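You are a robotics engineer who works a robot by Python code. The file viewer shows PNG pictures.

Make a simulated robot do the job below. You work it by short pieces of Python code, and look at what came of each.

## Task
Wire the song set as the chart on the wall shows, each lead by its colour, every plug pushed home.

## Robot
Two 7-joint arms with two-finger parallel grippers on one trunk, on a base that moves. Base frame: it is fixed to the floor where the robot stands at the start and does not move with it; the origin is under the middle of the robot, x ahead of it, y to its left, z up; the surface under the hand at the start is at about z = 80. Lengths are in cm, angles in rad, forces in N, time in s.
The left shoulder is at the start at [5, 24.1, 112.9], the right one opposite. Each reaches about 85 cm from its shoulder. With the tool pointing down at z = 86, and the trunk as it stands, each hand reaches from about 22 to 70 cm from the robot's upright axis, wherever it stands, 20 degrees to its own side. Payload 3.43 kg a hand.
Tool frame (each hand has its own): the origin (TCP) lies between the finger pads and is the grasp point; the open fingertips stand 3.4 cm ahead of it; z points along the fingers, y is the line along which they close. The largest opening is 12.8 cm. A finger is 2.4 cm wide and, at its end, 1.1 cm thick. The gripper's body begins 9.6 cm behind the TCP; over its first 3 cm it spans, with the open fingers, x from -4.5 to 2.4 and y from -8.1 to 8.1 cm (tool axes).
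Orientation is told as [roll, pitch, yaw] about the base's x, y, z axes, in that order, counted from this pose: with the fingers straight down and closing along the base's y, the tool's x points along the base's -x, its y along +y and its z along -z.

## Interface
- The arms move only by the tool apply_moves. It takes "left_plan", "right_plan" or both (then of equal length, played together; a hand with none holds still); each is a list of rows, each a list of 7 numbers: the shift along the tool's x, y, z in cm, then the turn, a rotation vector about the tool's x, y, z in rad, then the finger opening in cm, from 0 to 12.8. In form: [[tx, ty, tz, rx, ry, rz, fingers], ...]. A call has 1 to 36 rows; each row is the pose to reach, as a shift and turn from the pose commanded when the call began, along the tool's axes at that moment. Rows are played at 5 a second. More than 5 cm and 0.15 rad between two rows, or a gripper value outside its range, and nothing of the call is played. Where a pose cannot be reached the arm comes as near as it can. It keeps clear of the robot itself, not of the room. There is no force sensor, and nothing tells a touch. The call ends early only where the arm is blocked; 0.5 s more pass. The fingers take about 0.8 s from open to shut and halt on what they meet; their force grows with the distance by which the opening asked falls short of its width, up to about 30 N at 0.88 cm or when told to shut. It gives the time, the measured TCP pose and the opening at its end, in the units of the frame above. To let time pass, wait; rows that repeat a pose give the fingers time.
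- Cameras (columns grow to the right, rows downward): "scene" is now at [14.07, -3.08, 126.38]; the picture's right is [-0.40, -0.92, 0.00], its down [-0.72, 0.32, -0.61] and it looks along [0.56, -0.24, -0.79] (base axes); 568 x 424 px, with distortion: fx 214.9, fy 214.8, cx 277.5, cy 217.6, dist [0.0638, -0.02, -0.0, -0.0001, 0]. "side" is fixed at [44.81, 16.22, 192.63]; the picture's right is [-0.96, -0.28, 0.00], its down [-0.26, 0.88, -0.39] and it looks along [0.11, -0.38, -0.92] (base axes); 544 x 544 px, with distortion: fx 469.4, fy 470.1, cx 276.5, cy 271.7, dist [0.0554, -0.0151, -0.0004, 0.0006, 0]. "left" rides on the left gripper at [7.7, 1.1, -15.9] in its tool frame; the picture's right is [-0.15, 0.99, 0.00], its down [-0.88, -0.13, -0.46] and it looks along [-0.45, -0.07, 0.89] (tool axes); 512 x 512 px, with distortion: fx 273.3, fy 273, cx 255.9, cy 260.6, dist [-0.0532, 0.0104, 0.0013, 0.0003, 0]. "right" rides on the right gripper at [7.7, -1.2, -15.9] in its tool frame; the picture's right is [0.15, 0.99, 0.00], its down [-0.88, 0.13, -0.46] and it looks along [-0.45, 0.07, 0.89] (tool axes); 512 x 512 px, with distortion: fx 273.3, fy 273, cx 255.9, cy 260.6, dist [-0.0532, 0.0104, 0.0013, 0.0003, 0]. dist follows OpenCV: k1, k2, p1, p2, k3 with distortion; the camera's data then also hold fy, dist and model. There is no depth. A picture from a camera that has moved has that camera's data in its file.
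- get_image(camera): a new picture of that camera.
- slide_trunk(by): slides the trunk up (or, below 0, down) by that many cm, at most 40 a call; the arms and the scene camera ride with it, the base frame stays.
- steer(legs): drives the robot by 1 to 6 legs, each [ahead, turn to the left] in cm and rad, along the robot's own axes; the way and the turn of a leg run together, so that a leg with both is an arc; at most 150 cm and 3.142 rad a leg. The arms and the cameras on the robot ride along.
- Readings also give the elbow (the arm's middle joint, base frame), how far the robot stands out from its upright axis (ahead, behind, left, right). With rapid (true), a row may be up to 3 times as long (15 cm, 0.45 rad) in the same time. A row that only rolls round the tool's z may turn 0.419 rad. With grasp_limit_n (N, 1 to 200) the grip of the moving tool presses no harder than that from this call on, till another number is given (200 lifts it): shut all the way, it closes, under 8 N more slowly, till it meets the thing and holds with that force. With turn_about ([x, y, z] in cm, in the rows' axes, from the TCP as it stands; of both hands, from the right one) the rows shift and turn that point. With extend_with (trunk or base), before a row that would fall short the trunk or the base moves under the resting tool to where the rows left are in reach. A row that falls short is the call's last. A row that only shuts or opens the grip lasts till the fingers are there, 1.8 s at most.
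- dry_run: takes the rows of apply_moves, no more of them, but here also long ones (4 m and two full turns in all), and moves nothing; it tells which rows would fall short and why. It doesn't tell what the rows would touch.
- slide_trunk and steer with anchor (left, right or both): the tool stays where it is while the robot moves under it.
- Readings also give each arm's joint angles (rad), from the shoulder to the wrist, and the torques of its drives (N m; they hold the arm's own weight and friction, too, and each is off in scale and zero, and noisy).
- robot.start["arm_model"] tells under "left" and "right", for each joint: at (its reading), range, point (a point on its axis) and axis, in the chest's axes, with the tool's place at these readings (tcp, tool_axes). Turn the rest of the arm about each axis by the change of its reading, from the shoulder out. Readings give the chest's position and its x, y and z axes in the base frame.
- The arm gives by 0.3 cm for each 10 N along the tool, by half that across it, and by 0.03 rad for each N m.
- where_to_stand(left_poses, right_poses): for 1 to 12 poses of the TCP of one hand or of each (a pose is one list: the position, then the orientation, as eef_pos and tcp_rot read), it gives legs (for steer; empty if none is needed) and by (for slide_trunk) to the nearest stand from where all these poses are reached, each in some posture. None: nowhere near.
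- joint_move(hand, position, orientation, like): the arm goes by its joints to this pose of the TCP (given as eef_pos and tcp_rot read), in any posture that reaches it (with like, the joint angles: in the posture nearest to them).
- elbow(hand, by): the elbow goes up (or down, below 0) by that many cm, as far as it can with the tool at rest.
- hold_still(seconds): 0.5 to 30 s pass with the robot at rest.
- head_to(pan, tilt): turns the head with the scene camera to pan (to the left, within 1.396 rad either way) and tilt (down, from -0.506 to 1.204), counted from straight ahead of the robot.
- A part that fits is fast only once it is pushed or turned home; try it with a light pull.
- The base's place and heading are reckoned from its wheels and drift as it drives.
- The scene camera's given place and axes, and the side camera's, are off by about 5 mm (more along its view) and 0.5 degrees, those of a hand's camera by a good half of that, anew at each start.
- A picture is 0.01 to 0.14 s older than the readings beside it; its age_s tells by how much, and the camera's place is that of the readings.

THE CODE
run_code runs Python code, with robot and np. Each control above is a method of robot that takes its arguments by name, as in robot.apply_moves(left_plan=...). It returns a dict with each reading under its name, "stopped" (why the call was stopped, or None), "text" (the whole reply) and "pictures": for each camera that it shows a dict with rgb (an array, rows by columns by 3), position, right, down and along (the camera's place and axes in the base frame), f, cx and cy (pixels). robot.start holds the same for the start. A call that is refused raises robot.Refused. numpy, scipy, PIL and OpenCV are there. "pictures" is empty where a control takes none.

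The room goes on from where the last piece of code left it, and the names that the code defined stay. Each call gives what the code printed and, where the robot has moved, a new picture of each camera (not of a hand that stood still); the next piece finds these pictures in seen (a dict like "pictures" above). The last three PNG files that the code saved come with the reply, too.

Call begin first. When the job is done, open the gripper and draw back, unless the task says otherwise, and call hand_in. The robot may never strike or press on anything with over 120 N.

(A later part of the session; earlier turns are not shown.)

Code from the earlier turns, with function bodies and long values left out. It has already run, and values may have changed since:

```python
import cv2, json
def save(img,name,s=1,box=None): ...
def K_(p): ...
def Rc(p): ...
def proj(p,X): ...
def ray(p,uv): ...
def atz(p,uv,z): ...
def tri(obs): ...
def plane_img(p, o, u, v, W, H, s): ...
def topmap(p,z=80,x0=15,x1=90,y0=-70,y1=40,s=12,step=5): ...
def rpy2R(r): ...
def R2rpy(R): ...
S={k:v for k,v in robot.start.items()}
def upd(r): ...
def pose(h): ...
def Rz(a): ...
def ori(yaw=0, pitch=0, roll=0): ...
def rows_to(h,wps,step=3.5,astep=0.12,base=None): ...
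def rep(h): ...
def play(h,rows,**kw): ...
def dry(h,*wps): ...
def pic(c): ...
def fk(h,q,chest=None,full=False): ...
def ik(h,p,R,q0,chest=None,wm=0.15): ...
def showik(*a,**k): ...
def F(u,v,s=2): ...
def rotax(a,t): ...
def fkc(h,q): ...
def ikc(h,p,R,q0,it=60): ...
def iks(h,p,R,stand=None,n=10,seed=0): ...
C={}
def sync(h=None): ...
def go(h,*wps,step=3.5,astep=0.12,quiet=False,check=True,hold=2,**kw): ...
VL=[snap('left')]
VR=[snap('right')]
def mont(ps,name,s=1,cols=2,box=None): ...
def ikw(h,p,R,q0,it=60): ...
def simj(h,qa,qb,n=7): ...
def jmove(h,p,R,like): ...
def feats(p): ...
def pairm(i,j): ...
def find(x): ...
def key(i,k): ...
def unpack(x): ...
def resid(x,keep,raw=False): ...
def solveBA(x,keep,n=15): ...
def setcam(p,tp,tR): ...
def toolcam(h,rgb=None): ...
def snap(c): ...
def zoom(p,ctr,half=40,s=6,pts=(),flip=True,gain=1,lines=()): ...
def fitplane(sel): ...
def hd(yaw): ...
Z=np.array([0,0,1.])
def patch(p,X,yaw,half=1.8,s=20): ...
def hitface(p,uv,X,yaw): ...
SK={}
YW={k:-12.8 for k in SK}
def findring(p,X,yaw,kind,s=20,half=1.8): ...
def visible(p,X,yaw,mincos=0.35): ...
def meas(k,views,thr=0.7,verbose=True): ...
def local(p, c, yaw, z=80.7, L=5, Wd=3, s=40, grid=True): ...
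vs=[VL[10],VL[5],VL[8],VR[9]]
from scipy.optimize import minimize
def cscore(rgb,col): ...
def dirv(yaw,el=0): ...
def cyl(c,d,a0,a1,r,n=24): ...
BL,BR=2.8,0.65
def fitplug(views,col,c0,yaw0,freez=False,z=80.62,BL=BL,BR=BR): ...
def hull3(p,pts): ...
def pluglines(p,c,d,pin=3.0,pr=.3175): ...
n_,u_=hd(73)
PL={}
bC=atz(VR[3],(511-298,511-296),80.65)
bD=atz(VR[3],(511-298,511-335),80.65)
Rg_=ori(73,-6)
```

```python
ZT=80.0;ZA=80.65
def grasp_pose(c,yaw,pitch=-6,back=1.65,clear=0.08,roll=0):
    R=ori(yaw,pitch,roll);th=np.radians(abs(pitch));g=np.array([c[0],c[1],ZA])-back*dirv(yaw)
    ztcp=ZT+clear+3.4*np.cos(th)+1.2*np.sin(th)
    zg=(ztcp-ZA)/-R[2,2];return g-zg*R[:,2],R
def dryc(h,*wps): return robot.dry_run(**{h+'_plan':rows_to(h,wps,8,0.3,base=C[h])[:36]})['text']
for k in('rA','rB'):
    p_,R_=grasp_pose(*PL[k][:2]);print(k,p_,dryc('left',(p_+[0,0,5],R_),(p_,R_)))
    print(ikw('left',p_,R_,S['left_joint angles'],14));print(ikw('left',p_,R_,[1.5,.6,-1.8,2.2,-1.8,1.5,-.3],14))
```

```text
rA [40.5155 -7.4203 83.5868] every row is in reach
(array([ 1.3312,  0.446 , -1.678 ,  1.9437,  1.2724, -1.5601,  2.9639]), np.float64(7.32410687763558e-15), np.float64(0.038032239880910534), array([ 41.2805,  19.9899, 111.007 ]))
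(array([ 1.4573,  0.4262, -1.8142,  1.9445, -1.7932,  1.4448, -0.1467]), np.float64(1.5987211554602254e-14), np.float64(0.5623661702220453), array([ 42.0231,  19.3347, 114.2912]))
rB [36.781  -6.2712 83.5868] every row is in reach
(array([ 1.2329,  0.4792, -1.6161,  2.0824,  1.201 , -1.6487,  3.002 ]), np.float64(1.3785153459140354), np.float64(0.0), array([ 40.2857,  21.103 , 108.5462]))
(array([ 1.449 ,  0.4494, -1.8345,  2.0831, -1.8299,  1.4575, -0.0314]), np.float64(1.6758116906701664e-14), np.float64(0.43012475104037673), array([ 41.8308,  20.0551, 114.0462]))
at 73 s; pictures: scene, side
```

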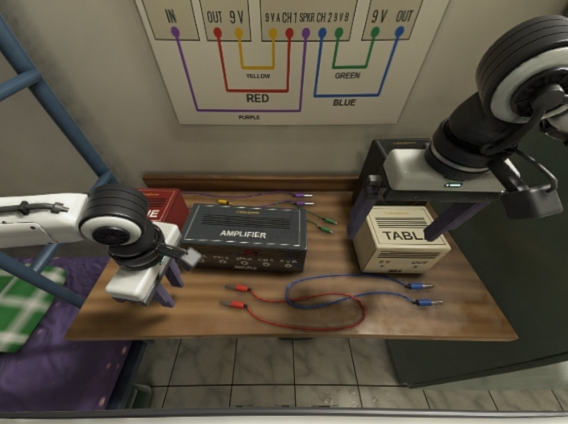

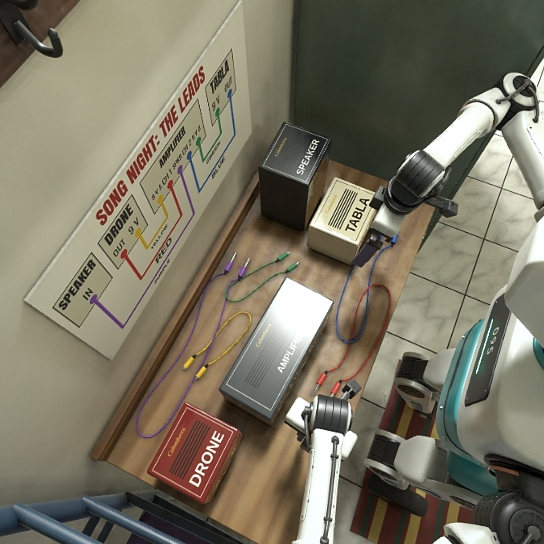

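```python
r=go('right',([33,-44,103],ori(-12,-8)))
r=go('left',([42,9,100],ori(50,-6)),([44,12,106],ori(30,-6)))
q,e,m,el=ikw('left',[44,12,106],ori(30,-6),np.array(S['left_joint angles'])*[1,1,1,1,1,-1,1]-[0,0,0,0,np.pi,0,np.pi],14);print(q,e,m,el)
simj('left',S['left_joint angles'],q,9)
```

```text
right pos [ 32.99 -44.13 102.95] rpy [  0.17  -8.19 -12.03] w 12.82 q [ 1.63  1.28 -1.31  2.31 -1.46  1.73 -2.05] elb [10.02, -65.05, 119.47] t 74.5
left pos [ 44.06  11.9  105.83] rpy [ 0.06 -5.9  30.02] w 3.16 q [ 1.79  1.13 -1.44  2.17  1.74 -1.81  1.74] elb [30.8, 37.71, 122.31] t 76.4
[ 1.8151  1.1384 -1.4531  2.1732 -1.3946  1.8065 -1.4104] 1.3873790429220374e-14 0.20064272844791553 [ 30.3258  37.6529 122.4461]
    [ 44.1  11.9 105.8] [ 0. -6. 30.] elb [ 30.  38. 122.]
    [ 55.4   5.6 110.6] [-19. -33.  12.] elb [ 30.  38. 122.]
    [ 61.1  -0.3 121.1] [ -1. -70. -29.] elb [ 30.  38. 122.]
    [ 58.4  -6.1 131.1] [  97.  -52. -141.] elb [ 30.  38. 122.]
    [ 49.6 -11.  134.5] [ 103.   -3. -161.] elb [ 30.  38. 122.]
    [ 40.6 -12.8 129.2] [ 89.  44. 177.] elb [ 30.  38. 122.]
    [ 36.7  -9.5 118.5] [15. 61. 93.] elb [ 30.  38. 122.]
    [ 39.   -0.6 109. ] [-13.  27.  48.] elb [ 30.  38. 122.]
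    [ 44.  12. 106.] [-0. -6. 30.] elb [ 30.  38. 122.]
at 76 s; pictures: scene, right, left, side
```

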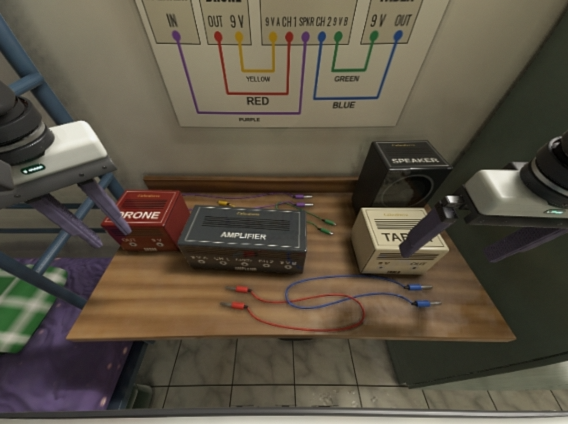

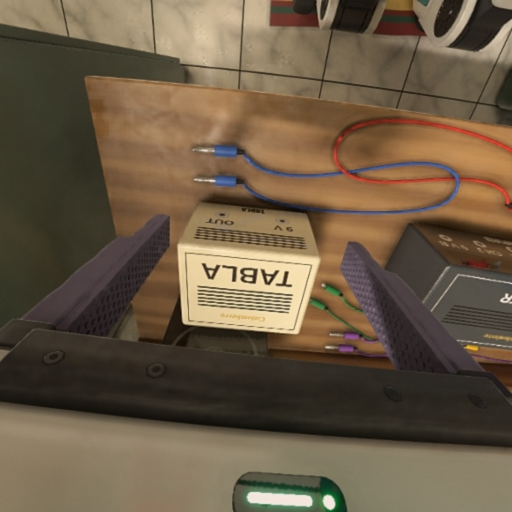

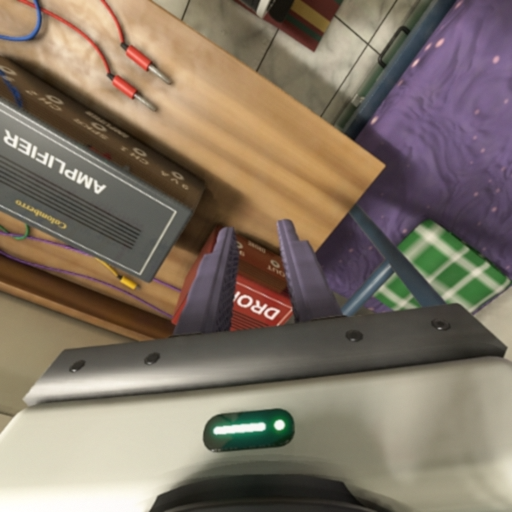

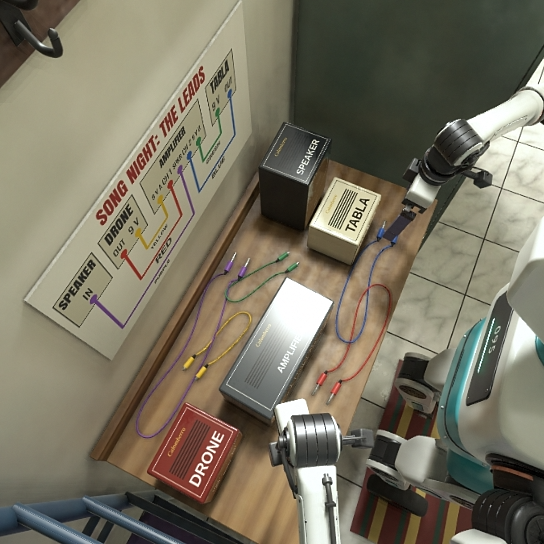

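```python
qa=np.array(S['left_joint angles'])
for t in(0.3,0.68):
    qq=qa*(1-t)+q*t;p_,R_=fk('left',qq);r=jmove('left',p_,R_,qq)
r=jmove('left',[44,12,106],ori(30,-6),q)
```

```text
left pos [ 60.99  -2.67 125.54] rpy [ 55.69 -73.51 -92.02] w 3.16 q [ 1.97  1.14 -1.64  2.17  0.77 -0.67  0.87] elb [29.46, 37.49, 124.42] t 78.5
left pos [ 38.02 -12.03 124.89] rpy [ 66.98  59.99 150.4 ] w 3.16 q [ 1.79  1.13 -1.42  2.17 -0.41  0.66 -0.39] elb [30.49, 37.66, 121.9] t 80.9
left pos [ 44.    12.14 105.92] rpy [ 0.11 -5.84 29.97] w 3.16 q [ 1.76  1.14 -1.4   2.17 -1.41  1.83 -1.41] elb [30.38, 37.46, 121.65] t 83.2
at 83 s; pictures: scene, side
```

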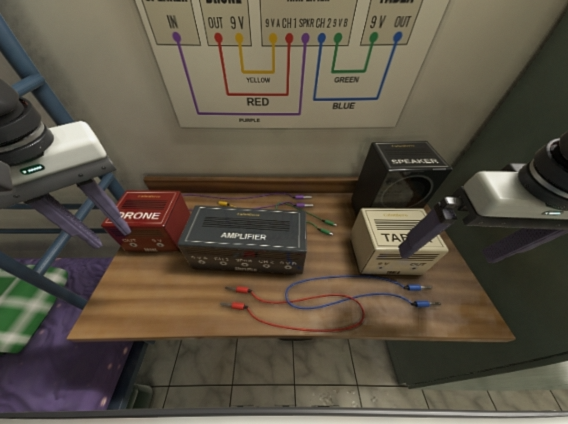

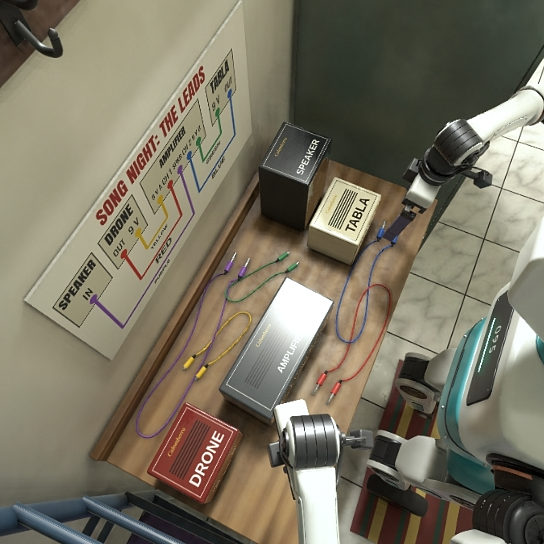

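```python
p_,R_=grasp_pose(*PL['rA'][:2])
r=go('left',([41,-3,98],R_,3.2),(p_+[0,0,3],R_))
p=snap('left');f=fitplug([p],'red',*PL['rA'][:2],z=80.8);print(f,p['tcp'][0],p_)
save(zoom(p,proj(p,f[0])[0],60,6,lines=pluglines(p,np.r_[f[0][:2],80.7],dirv(f[1]))),'a.png')
```

```text
left pos [40.62 -7.49 86.56] rpy [ 0.34 -6.07 73.22] w 3.16 q [ 1.42  0.44 -1.71  1.96 -1.78  1.55 -0.16] elb [41.92, 19.63, 114.29] t 85.9
(array([41.2158, -5.3895, 80.8   ]), np.float64(71.85878019311598), np.float64(0.091), 1) [40.5971 -7.4905 86.6019] [40.5155 -7.4203 83.5868]
at 86 s; pictures: scene, left, side, a.png
```

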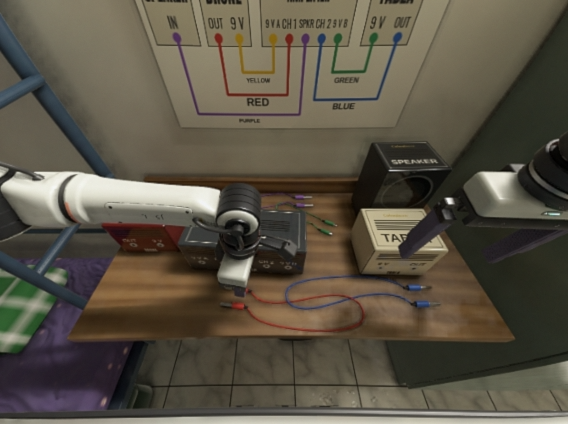

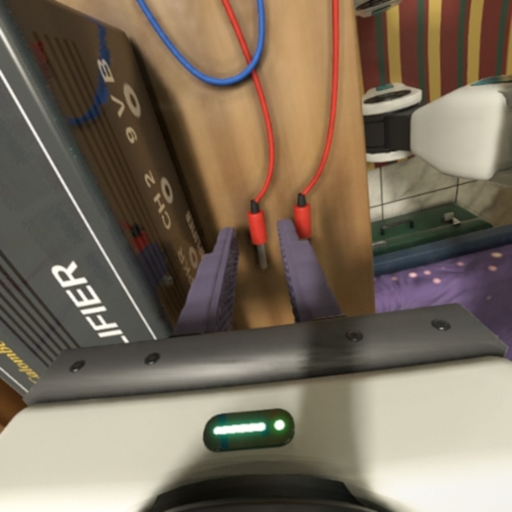

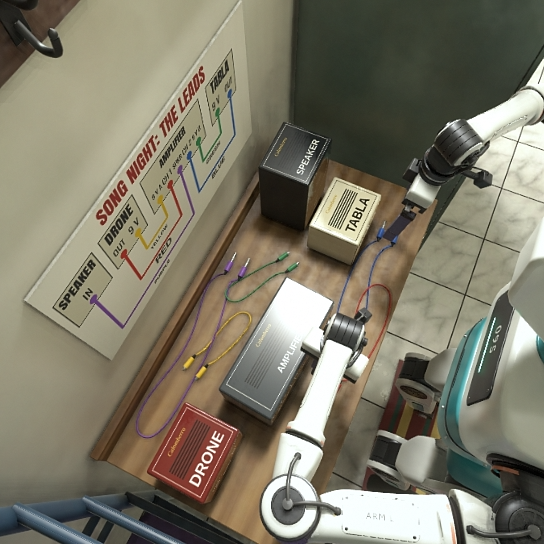

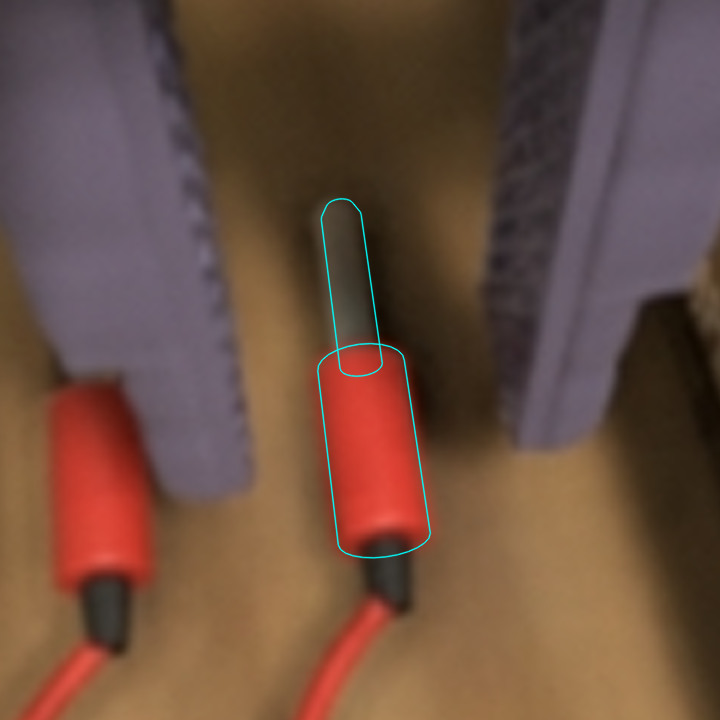

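```python
r=go('left',(p_,R_),step=1.5)
pre=snap('left');print(pre['tcp'][0])
r=go('left',(None,None,0),check=False,hold=1)
pg_=snap('left')
r=go('left',(p_+[0,0,4],R_),step=1.5,check=False)
p=snap('left')
def intool(p,c,d): tp,tR=p['tcp'];return tR.T@(c-tp),tR.T@d
def inworld(p,ct,dt): tp,tR=p['tcp'];return tp+tR@ct,tR@dt
ct,dt=intool(pre,np.r_[PL['rA'][0][:2],ZA],dirv(73));print(ct,dt);ct[1]=0;dt[1]=0
save(np.hstack([zoom(q_,proj(q_,inworld(q_,ct,dt)[0])[0],50,5,lines=pluglines(q_,*inworld(q_,ct,dt))) for q_ in(pre,pg_,p)]),'a.png')
```

```text
left pos [40.58 -7.47 83.68] rpy [ 0.23 -6.07 73.22] w 3.16 q [ 1.37  0.43 -1.75  1.93 -1.85  1.5  -0.17] elb [41.6, 19.89, 112.98] t 86.8
[40.5943 -7.4863 83.6378]
left pos [40.55 -7.49 83.66] rpy [ 0.23 -6.07 73.22] w 1.24 q [ 1.37  0.43 -1.75  1.93 -1.85  1.5  -0.17] elb [41.6, 19.89, 112.98] t 87.8
left pos [40.53 -7.4  87.53] rpy [ 0.17 -6.07 73.28] w 1.24 q [ 1.47  0.45 -1.71  1.98 -1.74  1.55 -0.15] elb [41.96, 20.05, 115.19] t 89.0
[-1.6713  0.0793  3.1832] [-0.9944 -0.0056  0.106 ]
at 89 s; pictures: scene, left, side, a.png
```

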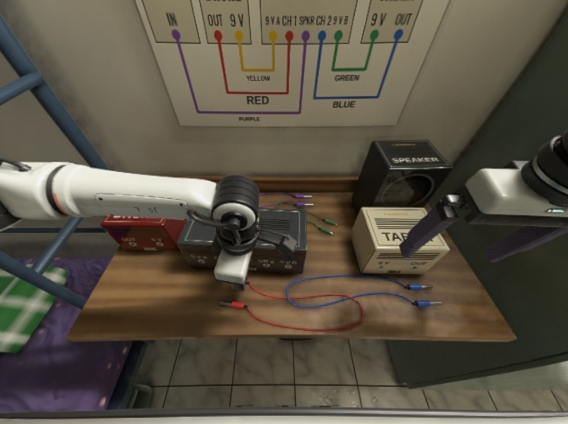

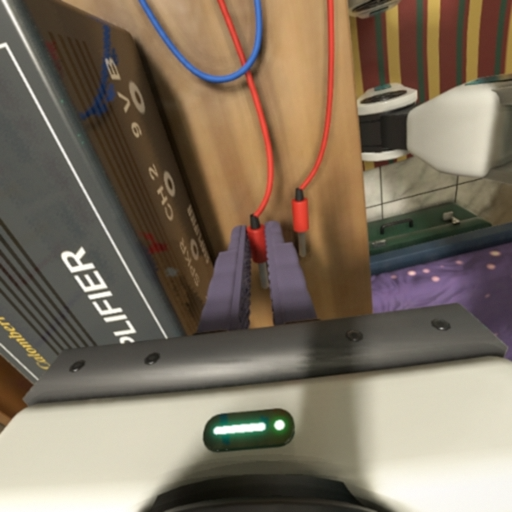

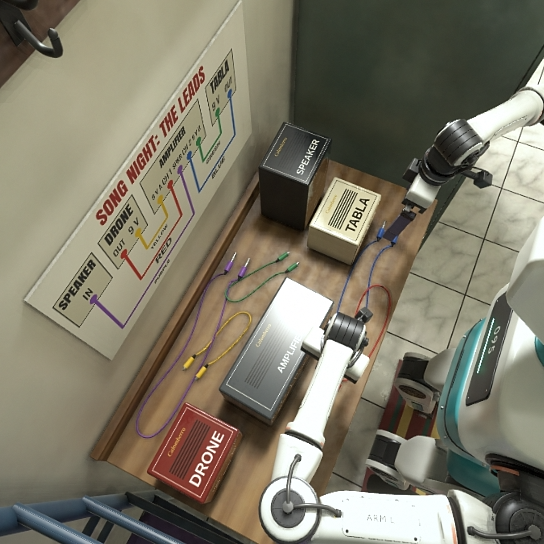

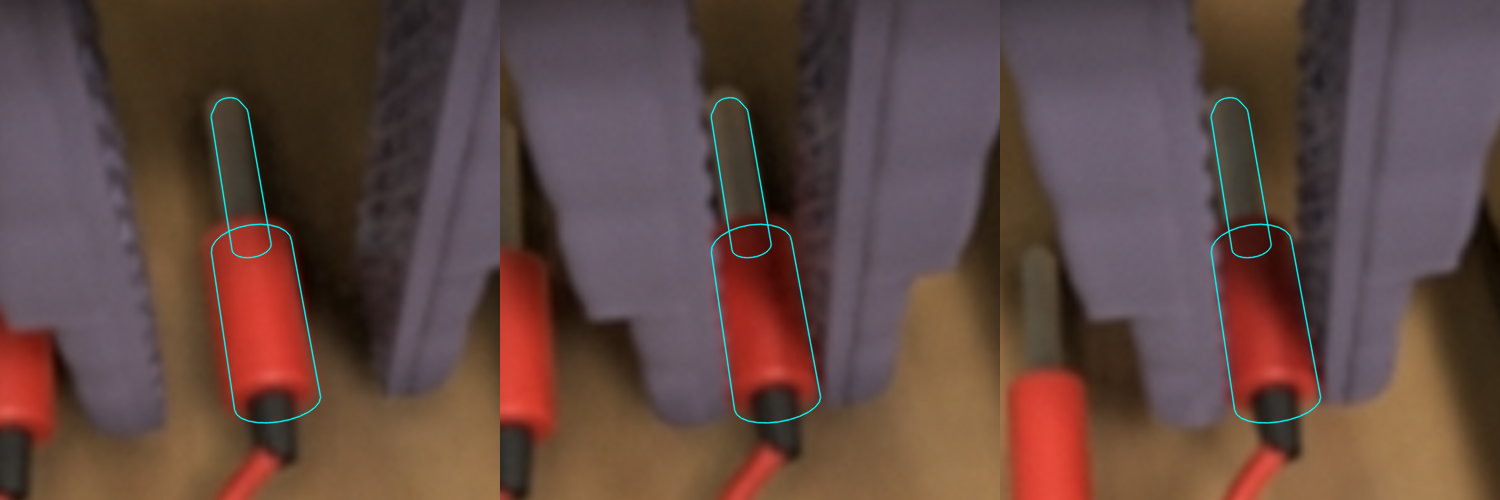

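```python
def tool_for(ct,dt,c,yaw):
    # tool pose that puts plug front-centre ct at c with its axis level along yaw
    th=np.degrees(np.arctan2(dt[2],-dt[0]));dy=np.degrees(np.arctan2(dt[1],np.hypot(dt[0],dt[2])))
    R=ori(yaw-dy,-th);return np.array(c)-R@ct,R
ct=ct+np.array([-0.08,0.03,0])
n_,u_=hd(YW['CH1'])
pi_,Ri_=tool_for(ct,dt,SK['CH1']-4.5*n_,YW['CH1']);print(pi_,Ri_@dt,n_)
r=go('left',([39,-4,88],ori(35,-6)),(pi_-1.5*n_,Ri_),(pi_,Ri_),step=2)
print(dryc('right',([34,-28,100],ori(20,-15)),([36,-17,90],ori(50,-25),9)))
```

```text
[40.6166 -1.2722 87.0106] [ 0.9732 -0.23    0.    ] [ 0.9732 -0.23    0.    ]
left pos [40.69 -1.27 86.96] rpy [ -0.11  -6.07 -13.24] w 1.25 q [ 1.54  0.74 -1.86  2.22 -1.88  1.33 -1.69] elb [38.75, 28.41, 117.46] t 92.6
every row is in reach
at 93 s; pictures: scene, left, side
```

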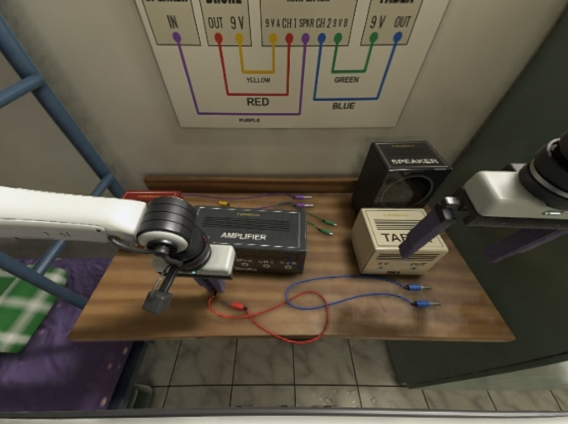

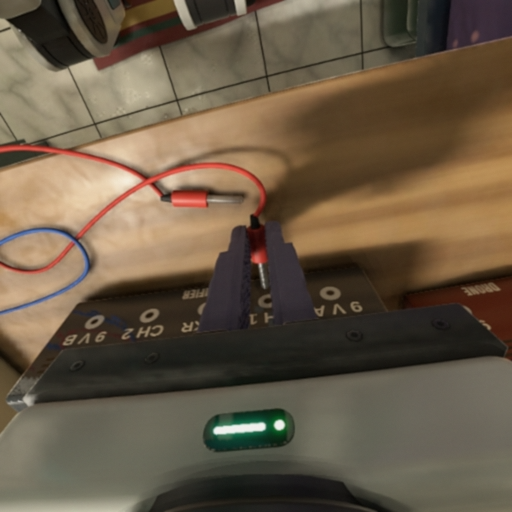

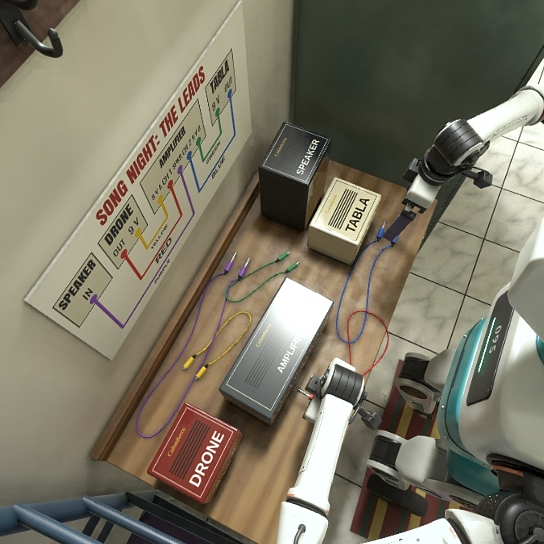

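```python
r=go('right',([34,-28,100],ori(20,-15)),([36,-17,90],ori(50,-25),9))
def ringline(X,yaw,r=0.9):
    n,u=hd(yaw);t=np.linspace(0,2*np.pi,25);return X+r*(np.outer(np.cos(t),u)+np.outer(np.sin(t),Z))
def look(h,k,ct,dt,pin=3.0,others=(),name='a.png',half=36,s=8,gain=1.3,pr=.3175):
    p=snap(h);c,d=inworld(p,ct,dt);n,u=hd(YW[k]);e=c+d*pin-SK[k]
    print('tip-socket n,u,z',np.round([e@n,e@u,e[2]],2),'axis u,z deg',np.round(np.degrees([d@u,d[2]]),1))
    vs=[p]+[snap(o) for o in others]
    save(np.hstack([zoom(q_,proj(q_,(c+SK[k])/2)[0],half,s,lines=pluglines(q_,c,d,pin,pr)+[ringline(SK[k],YW[k])],gain=gain,flip='hand' in q_) for q_ in vs]),name)
    return vs
vs=look('left','CH1',ct,dt,others=['right'])
for q_ in vs:
    for k in('A','CH1','SPKR','CH2','B'):
        if visible(q_,SK[k],YW[k],.25):
            Y,sc=findring(q_,SK[k],YW[k],0)
            if sc>.7: print(q_['hand'],k,np.round([(Y-SK[k])@u_,(Y-SK[k])[2]],2),round(sc,2))
```

```text
right pos [ 36.23 -17.    90.16] rpy [  0.11 -24.98  50.02] w 9.0 q [ 1.29  0.61 -1.58  2.31 -2.14  1.26 -2.44] elb [26.9, -54.6, 111.21] t 95.2
tip-socket n,u,z [-1.57  0.06 -0.05] axis u,z deg [0. 0.]
left A [0.   0.06] 0.97
left CH1 [-0.08  0.06] 0.78
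right A [-0.01  0.04] 0.86
right CH1 [0.02 0.01] 0.84
right SPKR [0.06 0.01] 0.93
right CH2 [0.04 0.01] 0.94
right B [-0.04 -0.02] 0.77
at 95 s; pictures: scene, right, side, a.png
```

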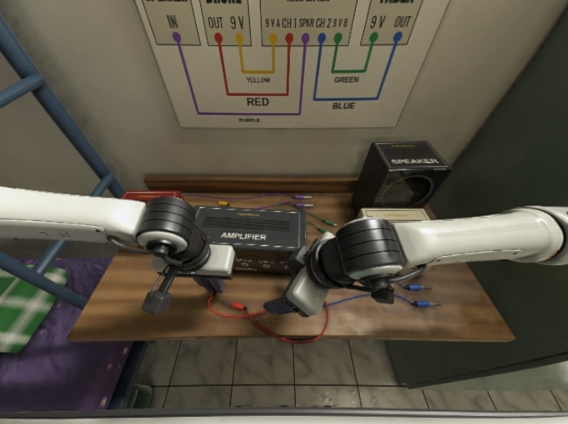

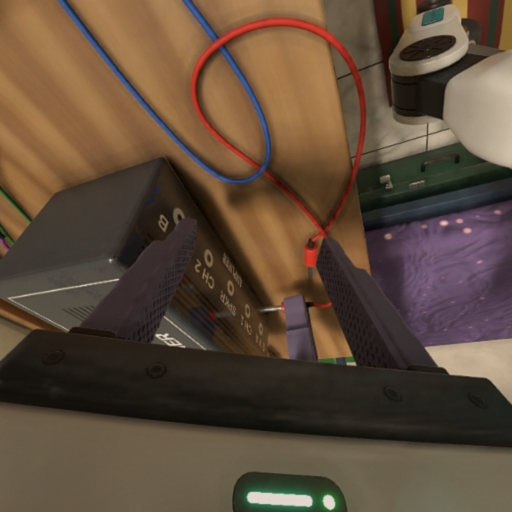

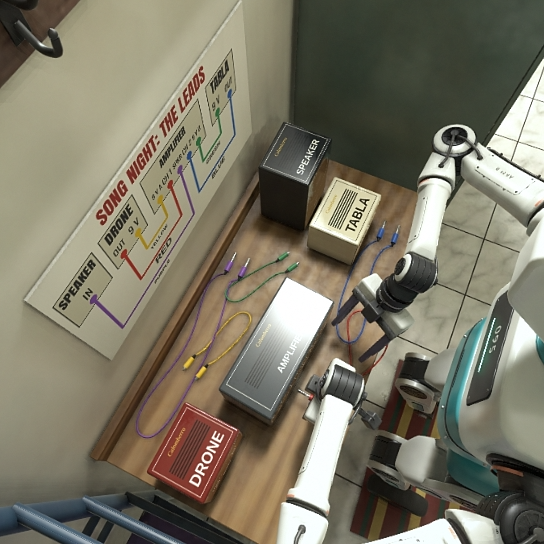

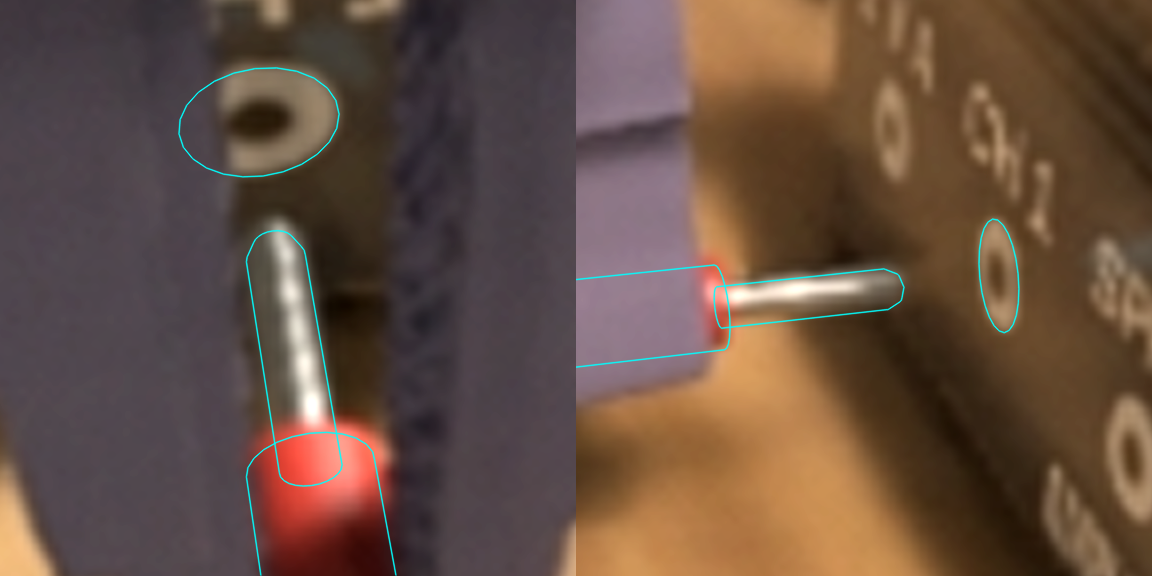

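```python
def adv(h,k,dn,du=0,dz=0,step=0.4,**kw):
    n,u=hd(YW[k]);return go(h,(C[h][0]+dn*n+du*u+dz*Z,C[h][1]),step=step,check=False,quiet=True,**kw)
def rings(vs,keys):
    for q_ in vs:
        o=[]
        for k in keys:
            if visible(q_,SK[k],YW[k],.25):
                Y,sc=findring(q_,SK[k],YW[k],1 if k[0]=='t' else 0)
                if sc>.8: o.append((k,np.round([(Y-SK[k])@hd(YW[k])[1],(Y-SK[k])[2]],2).tolist()))
        print(q_['hand'],o)
AMPK=('A','CH1','SPKR','CH2','B')
ct=ct+np.array([0,0,-0.06]);dt=np.array([-np.cos(np.radians(7)),0,np.sin(np.radians(7))])
print(S['left_joint torques'])
r=adv('left','CH1',1.3,-0.03,0.03);vs=look('left','CH1',ct,dt,others=['right'],name='a.png',s=6);print(S['left_joint torques'])
r=adv('left','CH1',1.0);vs=look('left','CH1',ct,dt,others=['right'],name='b.png',s=6);rings(vs,AMPK);print(S['left_joint torques'])
```

```text
[9.55, -0.96, 5.04, 2.65, 0.03, -0.05, -0.09]
tip-socket n,u,z [-0.09  0.04  0.07] axis u,z deg [ 0.  -0.9]
[10.13, -0.41, 5.25, 2.52, 0.03, -0.13, -0.12]
tip-socket n,u,z [ 0.73 -0.02 -0.08] axis u,z deg [-0.1 -1. ]
left [('A', [-0.03, 0.05]), ('SPKR', [-0.02, 0.08]), ('B', [0.06, 0.11])]
right [('A', [-0.15, 0.1]), ('SPKR', [-0.03, 0.04]), ('CH2', [-0.03, 0.04])]
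[10.65, -0.2, 5.33, 2.35, -0.27, 0.28, 0.04]
at 98 s; pictures: scene, left, side, a.png, b.png
```

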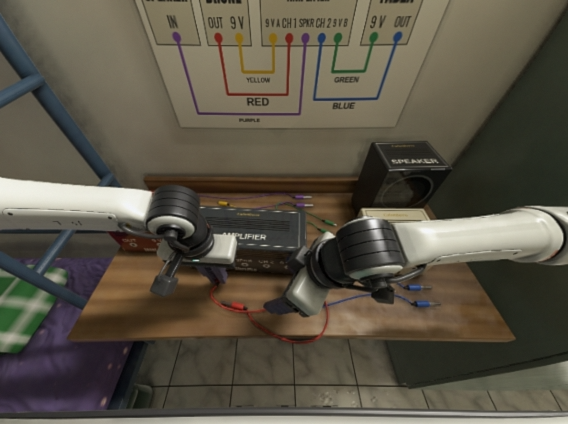

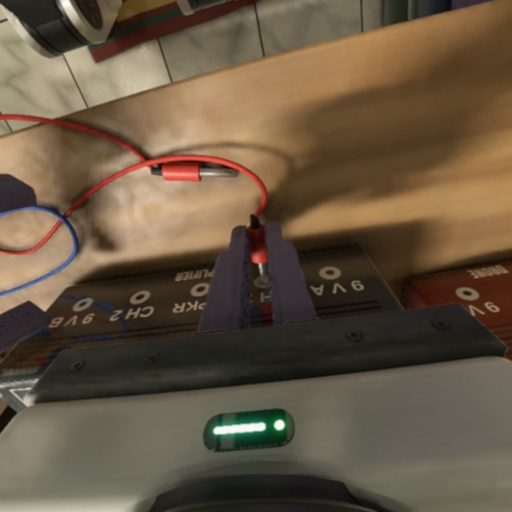

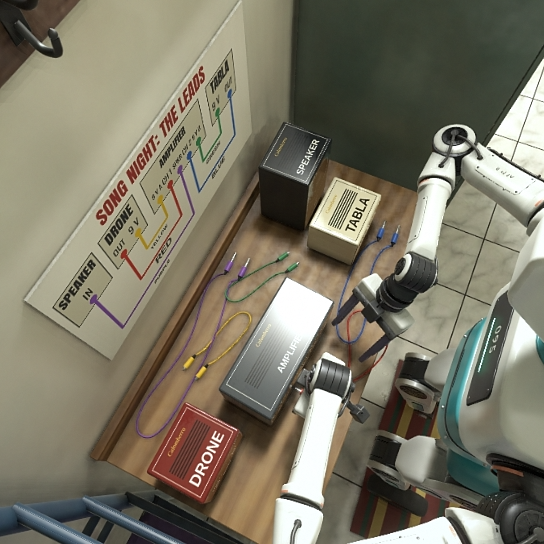

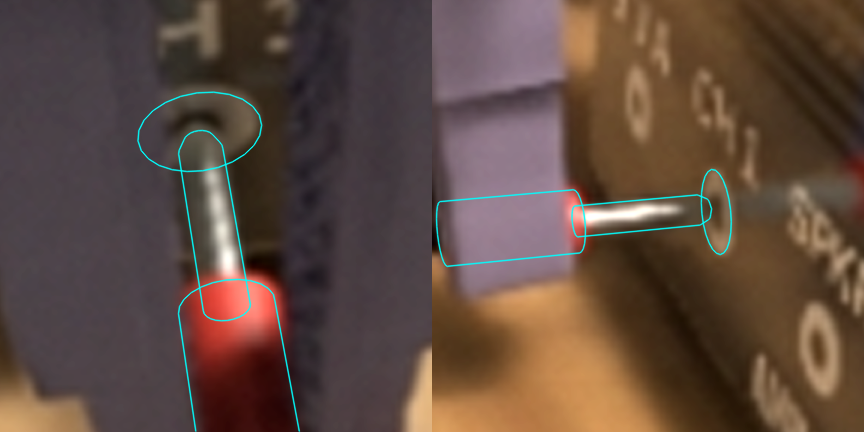

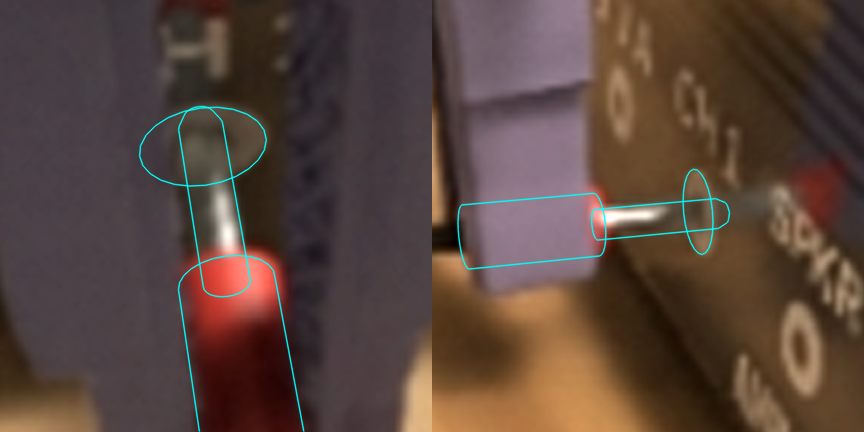

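```python
r=adv('left','CH1',1.1);vs=look('left','CH1',ct,dt,others=['right'],name='a.png',s=6);rings(vs,AMPK);print(S['left_joint torques'])
r=adv('left','CH1',0.7);vs=look('left','CH1',ct,dt,others=['right'],name='b.png',s=6);rings(vs,AMPK);print(S['left_joint torques'])
```

```text
tip-socket n,u,z [ 1.72 -0.04 -0.08] axis u,z deg [-0.1 -1.5]
left [('A', [-0.01, 0.03]), ('SPKR', [-0.02, 0.03]), ('B', [-0.01, 0.03])]
right [('SPKR', [-0.04, 0.03]), ('CH2', [-0.02, 0.03])]
[12.33, -0.25, 6.43, 1.23, -0.96, -0.02, 0.02]
tip-socket n,u,z [ 2.04 -0.02 -0.04] axis u,z deg [-0.1 -1.7]
left [('A', [-0.03, 0.2]), ('SPKR', [0.05, 0.22]), ('B', [0.15, 0.23])]
right [('SPKR', [-0.2, 0.0]), ('CH2', [-0.16, 0.01])]
[13.39, -0.19, 7.21, -1.36, -2.26, -0.59, -0.07]
at 100 s; pictures: scene, left, side, a.png, b.png
```

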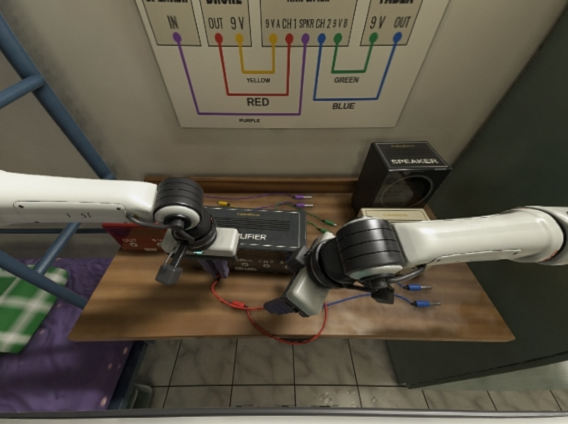

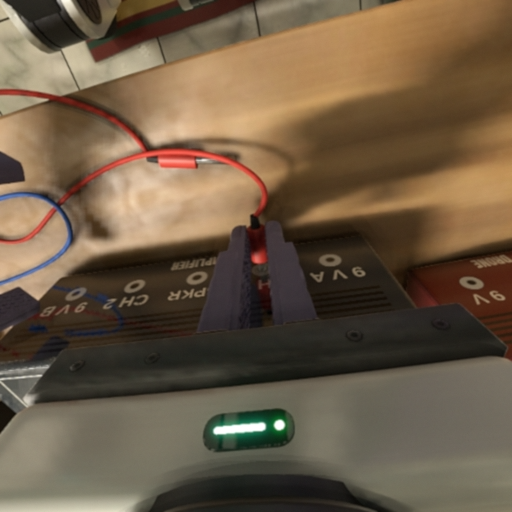

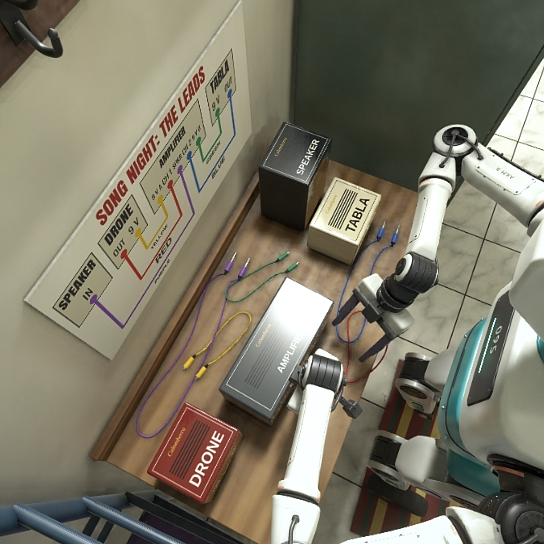

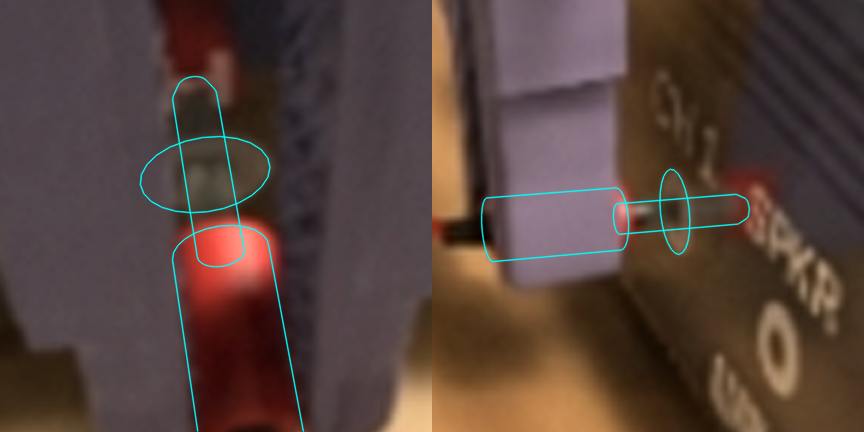

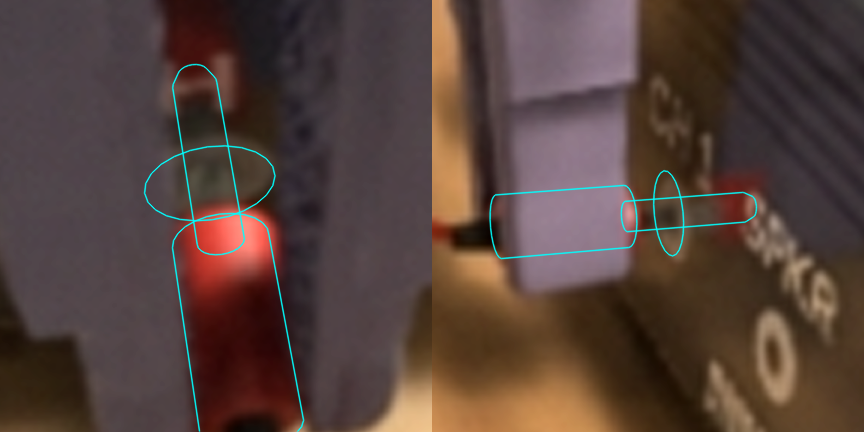

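```python
r=adv('left','CH1',-0.4);print(S['left_joint torques'])
def boxmap(p,X,yaw,z,u0,u1,n0=-2,n1=16,s=30):
    n,u=hd(yaw);o=np.r_[X[:2],z]+n*n1+u*u1
    im=plane_img(p,o,-u,-n,u1-u0,n1-n0,s).copy()
    for a in range(n0,n1+1):
        cv2.line(im,(0,int((n1-a)*s)),(12,int((n1-a)*s)),(0,255,255));cv2.putText(im,str(a),(14,int((n1-a)*s)+4),0,.4,(0,255,255))
    for b in range(u0,u1+1):
        cv2.line(im,(int((u1-b)*s),0),(int((u1-b)*s),12),(0,255,255));cv2.putText(im,str(b),(int((u1-b)*s)-6,24),0,.35,(0,255,255))
    return im
tc_=(SK['t9']+SK['tOUT'])/2;dc_=(SK['dOUT']+SK['d9'])/2
a=np.hstack([boxmap(VR[2],tc_,-9.4,92.1,-10,10),boxmap(VL[2],dc_,-10,91.5,-10,10)]);b=boxmap(VL[6],SK['SPKR'],-13.3,91.56,-20,20)
save(np.vstack([a,b]),'a.png')
```

```text
[12.42, -0.46, 6.89, 1.08, -0.99, -0.17, -0.07]
at 101 s; pictures: scene, side, a.png
```

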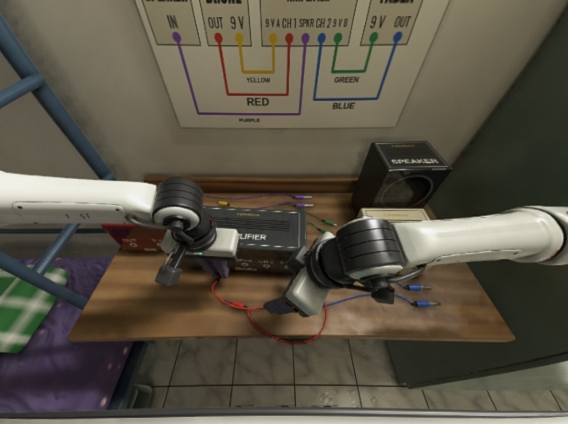

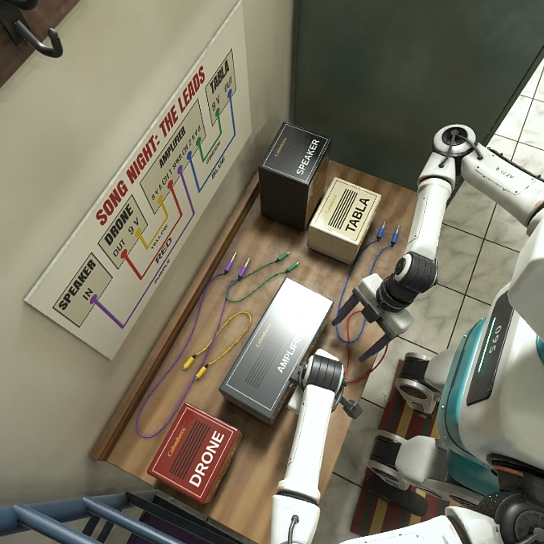

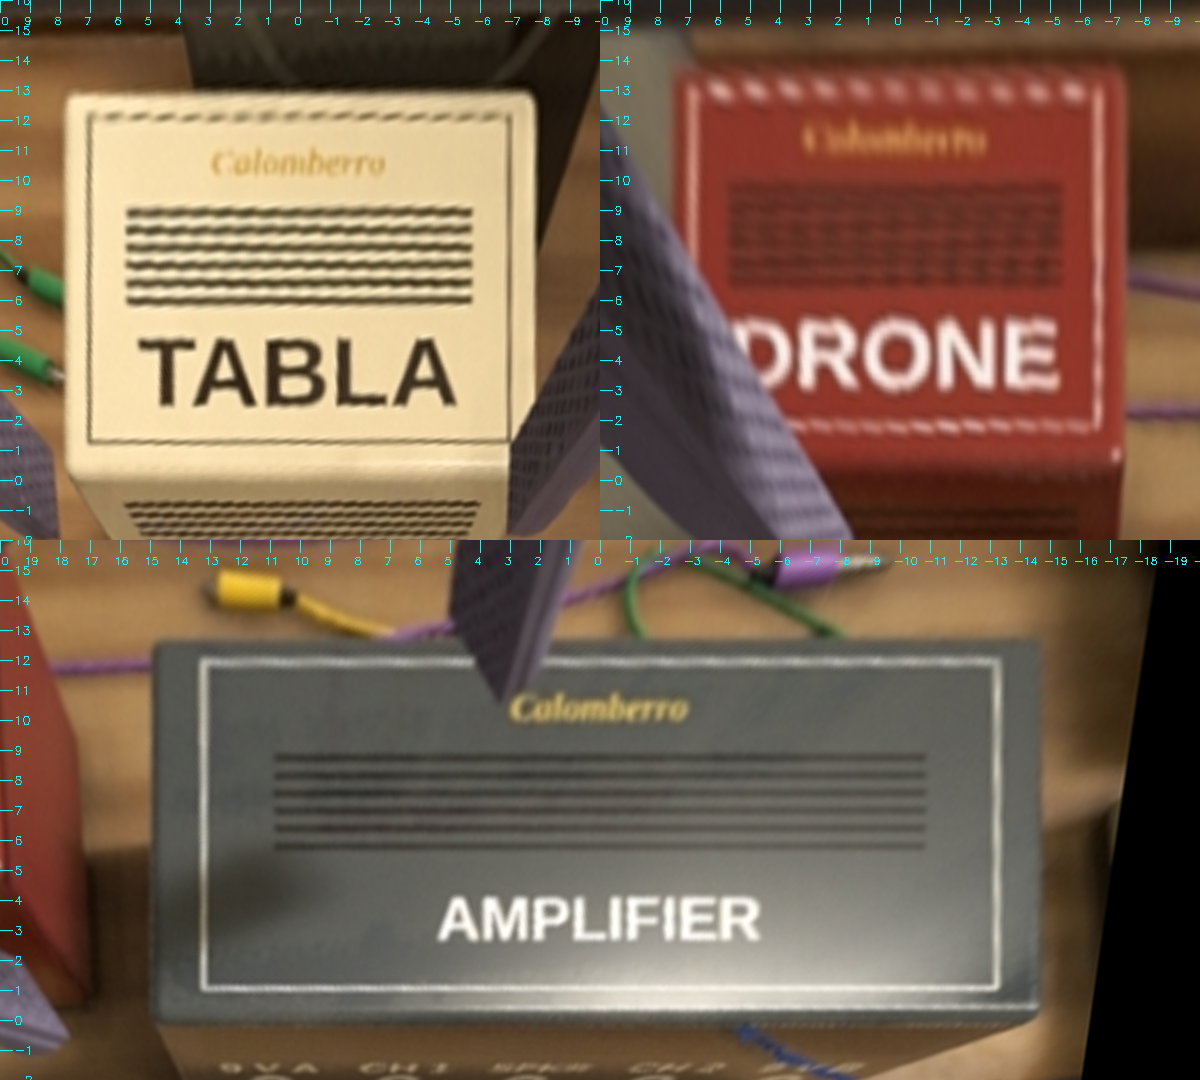

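```python
def force(h,t0):
    CA=np.array(S['chest axes']).T;pp,RR,pts,ax=fkc(h,np.array(S[h+'_joint angles']));tip=pp+RR[:,2]*3
    Jv=np.cross(ax,tip-pts)/100;w=np.array([.5,.5,.7,1,3,3,1])
    F=np.linalg.lstsq(Jv*w[:,None],(np.array(S[h+'_joint torques'])-t0)*w,rcond=None)[0];return np.round(CA@F,1)
def press_pose(pt,R):
    low=min((R@np.array([a,b,3.4]))[2] for a in(-1.2,1.2) for b in(-1.0,1.0))
    return np.array([*(np.array(pt[:2])-3.4*R[:2,2]),pt[2]-low])
n_,u_=hd(-13.3)
Rb=ori(-13,-5,22);pb_=press_pose(np.r_[(SK['SPKR']+9*n_-2*u_)[:2],91.55],Rb);print(pb_)
r=go('right',([35,-23,99],ori(35,-20),0),([44,-24,102],ori(0,-8,10)),(pb_+[0,0,3],Rb))
if r:
    r=go('right',(pb_+[0,0,0.6],Rb),step=1,check=False);t0R=np.array(S['right_joint torques'])
    for dz in(0,-.4,-.8):
        r=go('right',(pb_+[0,0,dz],Rb),step=.3,check=False,quiet=True);print(dz,pose('right')[0]-pb_,force('right',t0R))
```

```text
[ 53.514  -13.3483  95.1682]
right pos [ 53.53 -13.17  98.12] rpy [ 21.66  -4.87 -12.78] w 0.01 q [ 1.43  0.27 -1.34  1.5  -1.68  1.36 -1.9 ] elb [32.91, -45.72, 114.8] t 104.2
right pos [ 53.56 -13.34  95.69] rpy [ 21.83  -4.87 -12.78] w 0.01 q [ 1.39  0.28 -1.37  1.5  -1.72  1.32 -1.91] elb [32.76, -45.9, 113.71] t 105.2
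0 [ 0.106   0.0183 -0.0282] [-0.1 -0.1  0.2]
-0.4 [ 0.096   0.0083 -0.0682] [ 1.4  1.4 -7.6]
-0.8 [ 0.096  -0.0017 -0.0782] [  2.    2.7 -14.4]
at 108 s; pictures: scene, right, side
```

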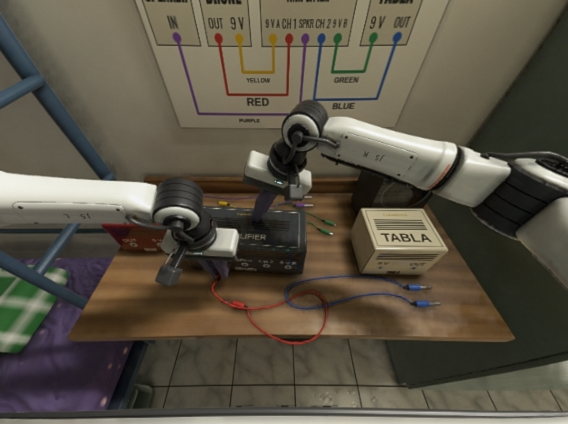

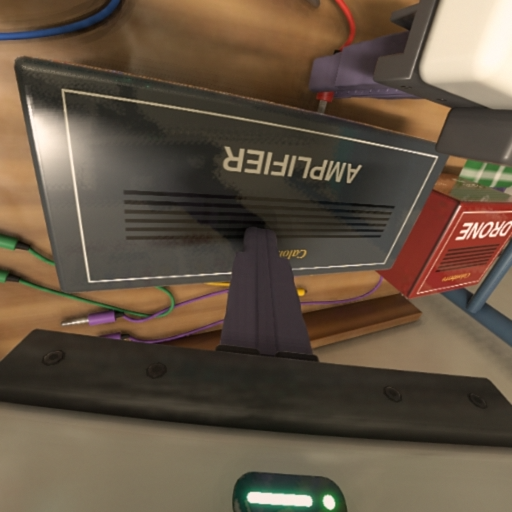

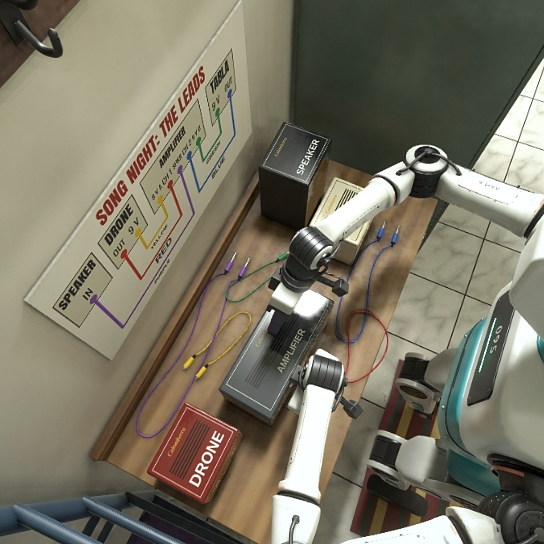

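```python
r=go('right',(pb_+[0,0,-1.3],Rb),step=.3,check=False,quiet=True);print(force('right',t0R))
t0L=np.array([10.3,-0.4,5.25,2.5,0.03,-0.1,-0.1])
def depth(h,k,ct,dt,pin=3.0):
    p=snap(h);c,d=inworld(p,ct,dt);n,u=hd(YW[k]);e=c+d*pin-SK[k]
    cc=C[h][0]+C[h][1]@(ct+dt*pin)-SK[k]
    return p,np.round([e@n,e@u,e[2]],2),round(cc@n,2)
for i in range(4):
    r=adv('left','CH1',0.4);p,e,cc=depth('left','CH1',ct,dt);print('cmd',cc,'at',e,'F',force('left',t0L));rings([p],AMPK)
vs=look('left','CH1',ct,dt,others=['right'],name='a.png',s=6)
```

```text
[  3.2   4.1 -21.3]
cmd 2.59 at [ 2.06 -0.02 -0.04] F [ 7.  -2.2  4.3]
left [('A', [-0.04, 0.21]), ('SPKR', [0.05, 0.23]), ('B', [0.18, 0.25])]
cmd 2.99 at [ 2.05 -0.   -0.07] F [12.8 -3.3  2.3]
left [('A', [-0.01, 0.14]), ('SPKR', [0.04, 0.16]), ('B', [0.14, 0.19])]
cmd 3.39 at [ 2.63  0.01 -0.1 ] F [11.1 -2.7  3. ]
left [('A', [0.0, 0.15]), ('SPKR', [0.07, 0.15]), ('B', [0.16, 0.16])]
cmd 3.79 at [ 2.97 -0.04 -0.11] F [ 9.4 -3.5  2.4]
left [('A', [-0.0, -0.04]), ('SPKR', [-0.03, -0.0]), ('B', [-0.03, 0.03])]
tip-socket n,u,z [ 2.97 -0.04 -0.11] axis u,z deg [ 0.1 -1.7]
at 113 s; pictures: scene, left, side, a.png
```

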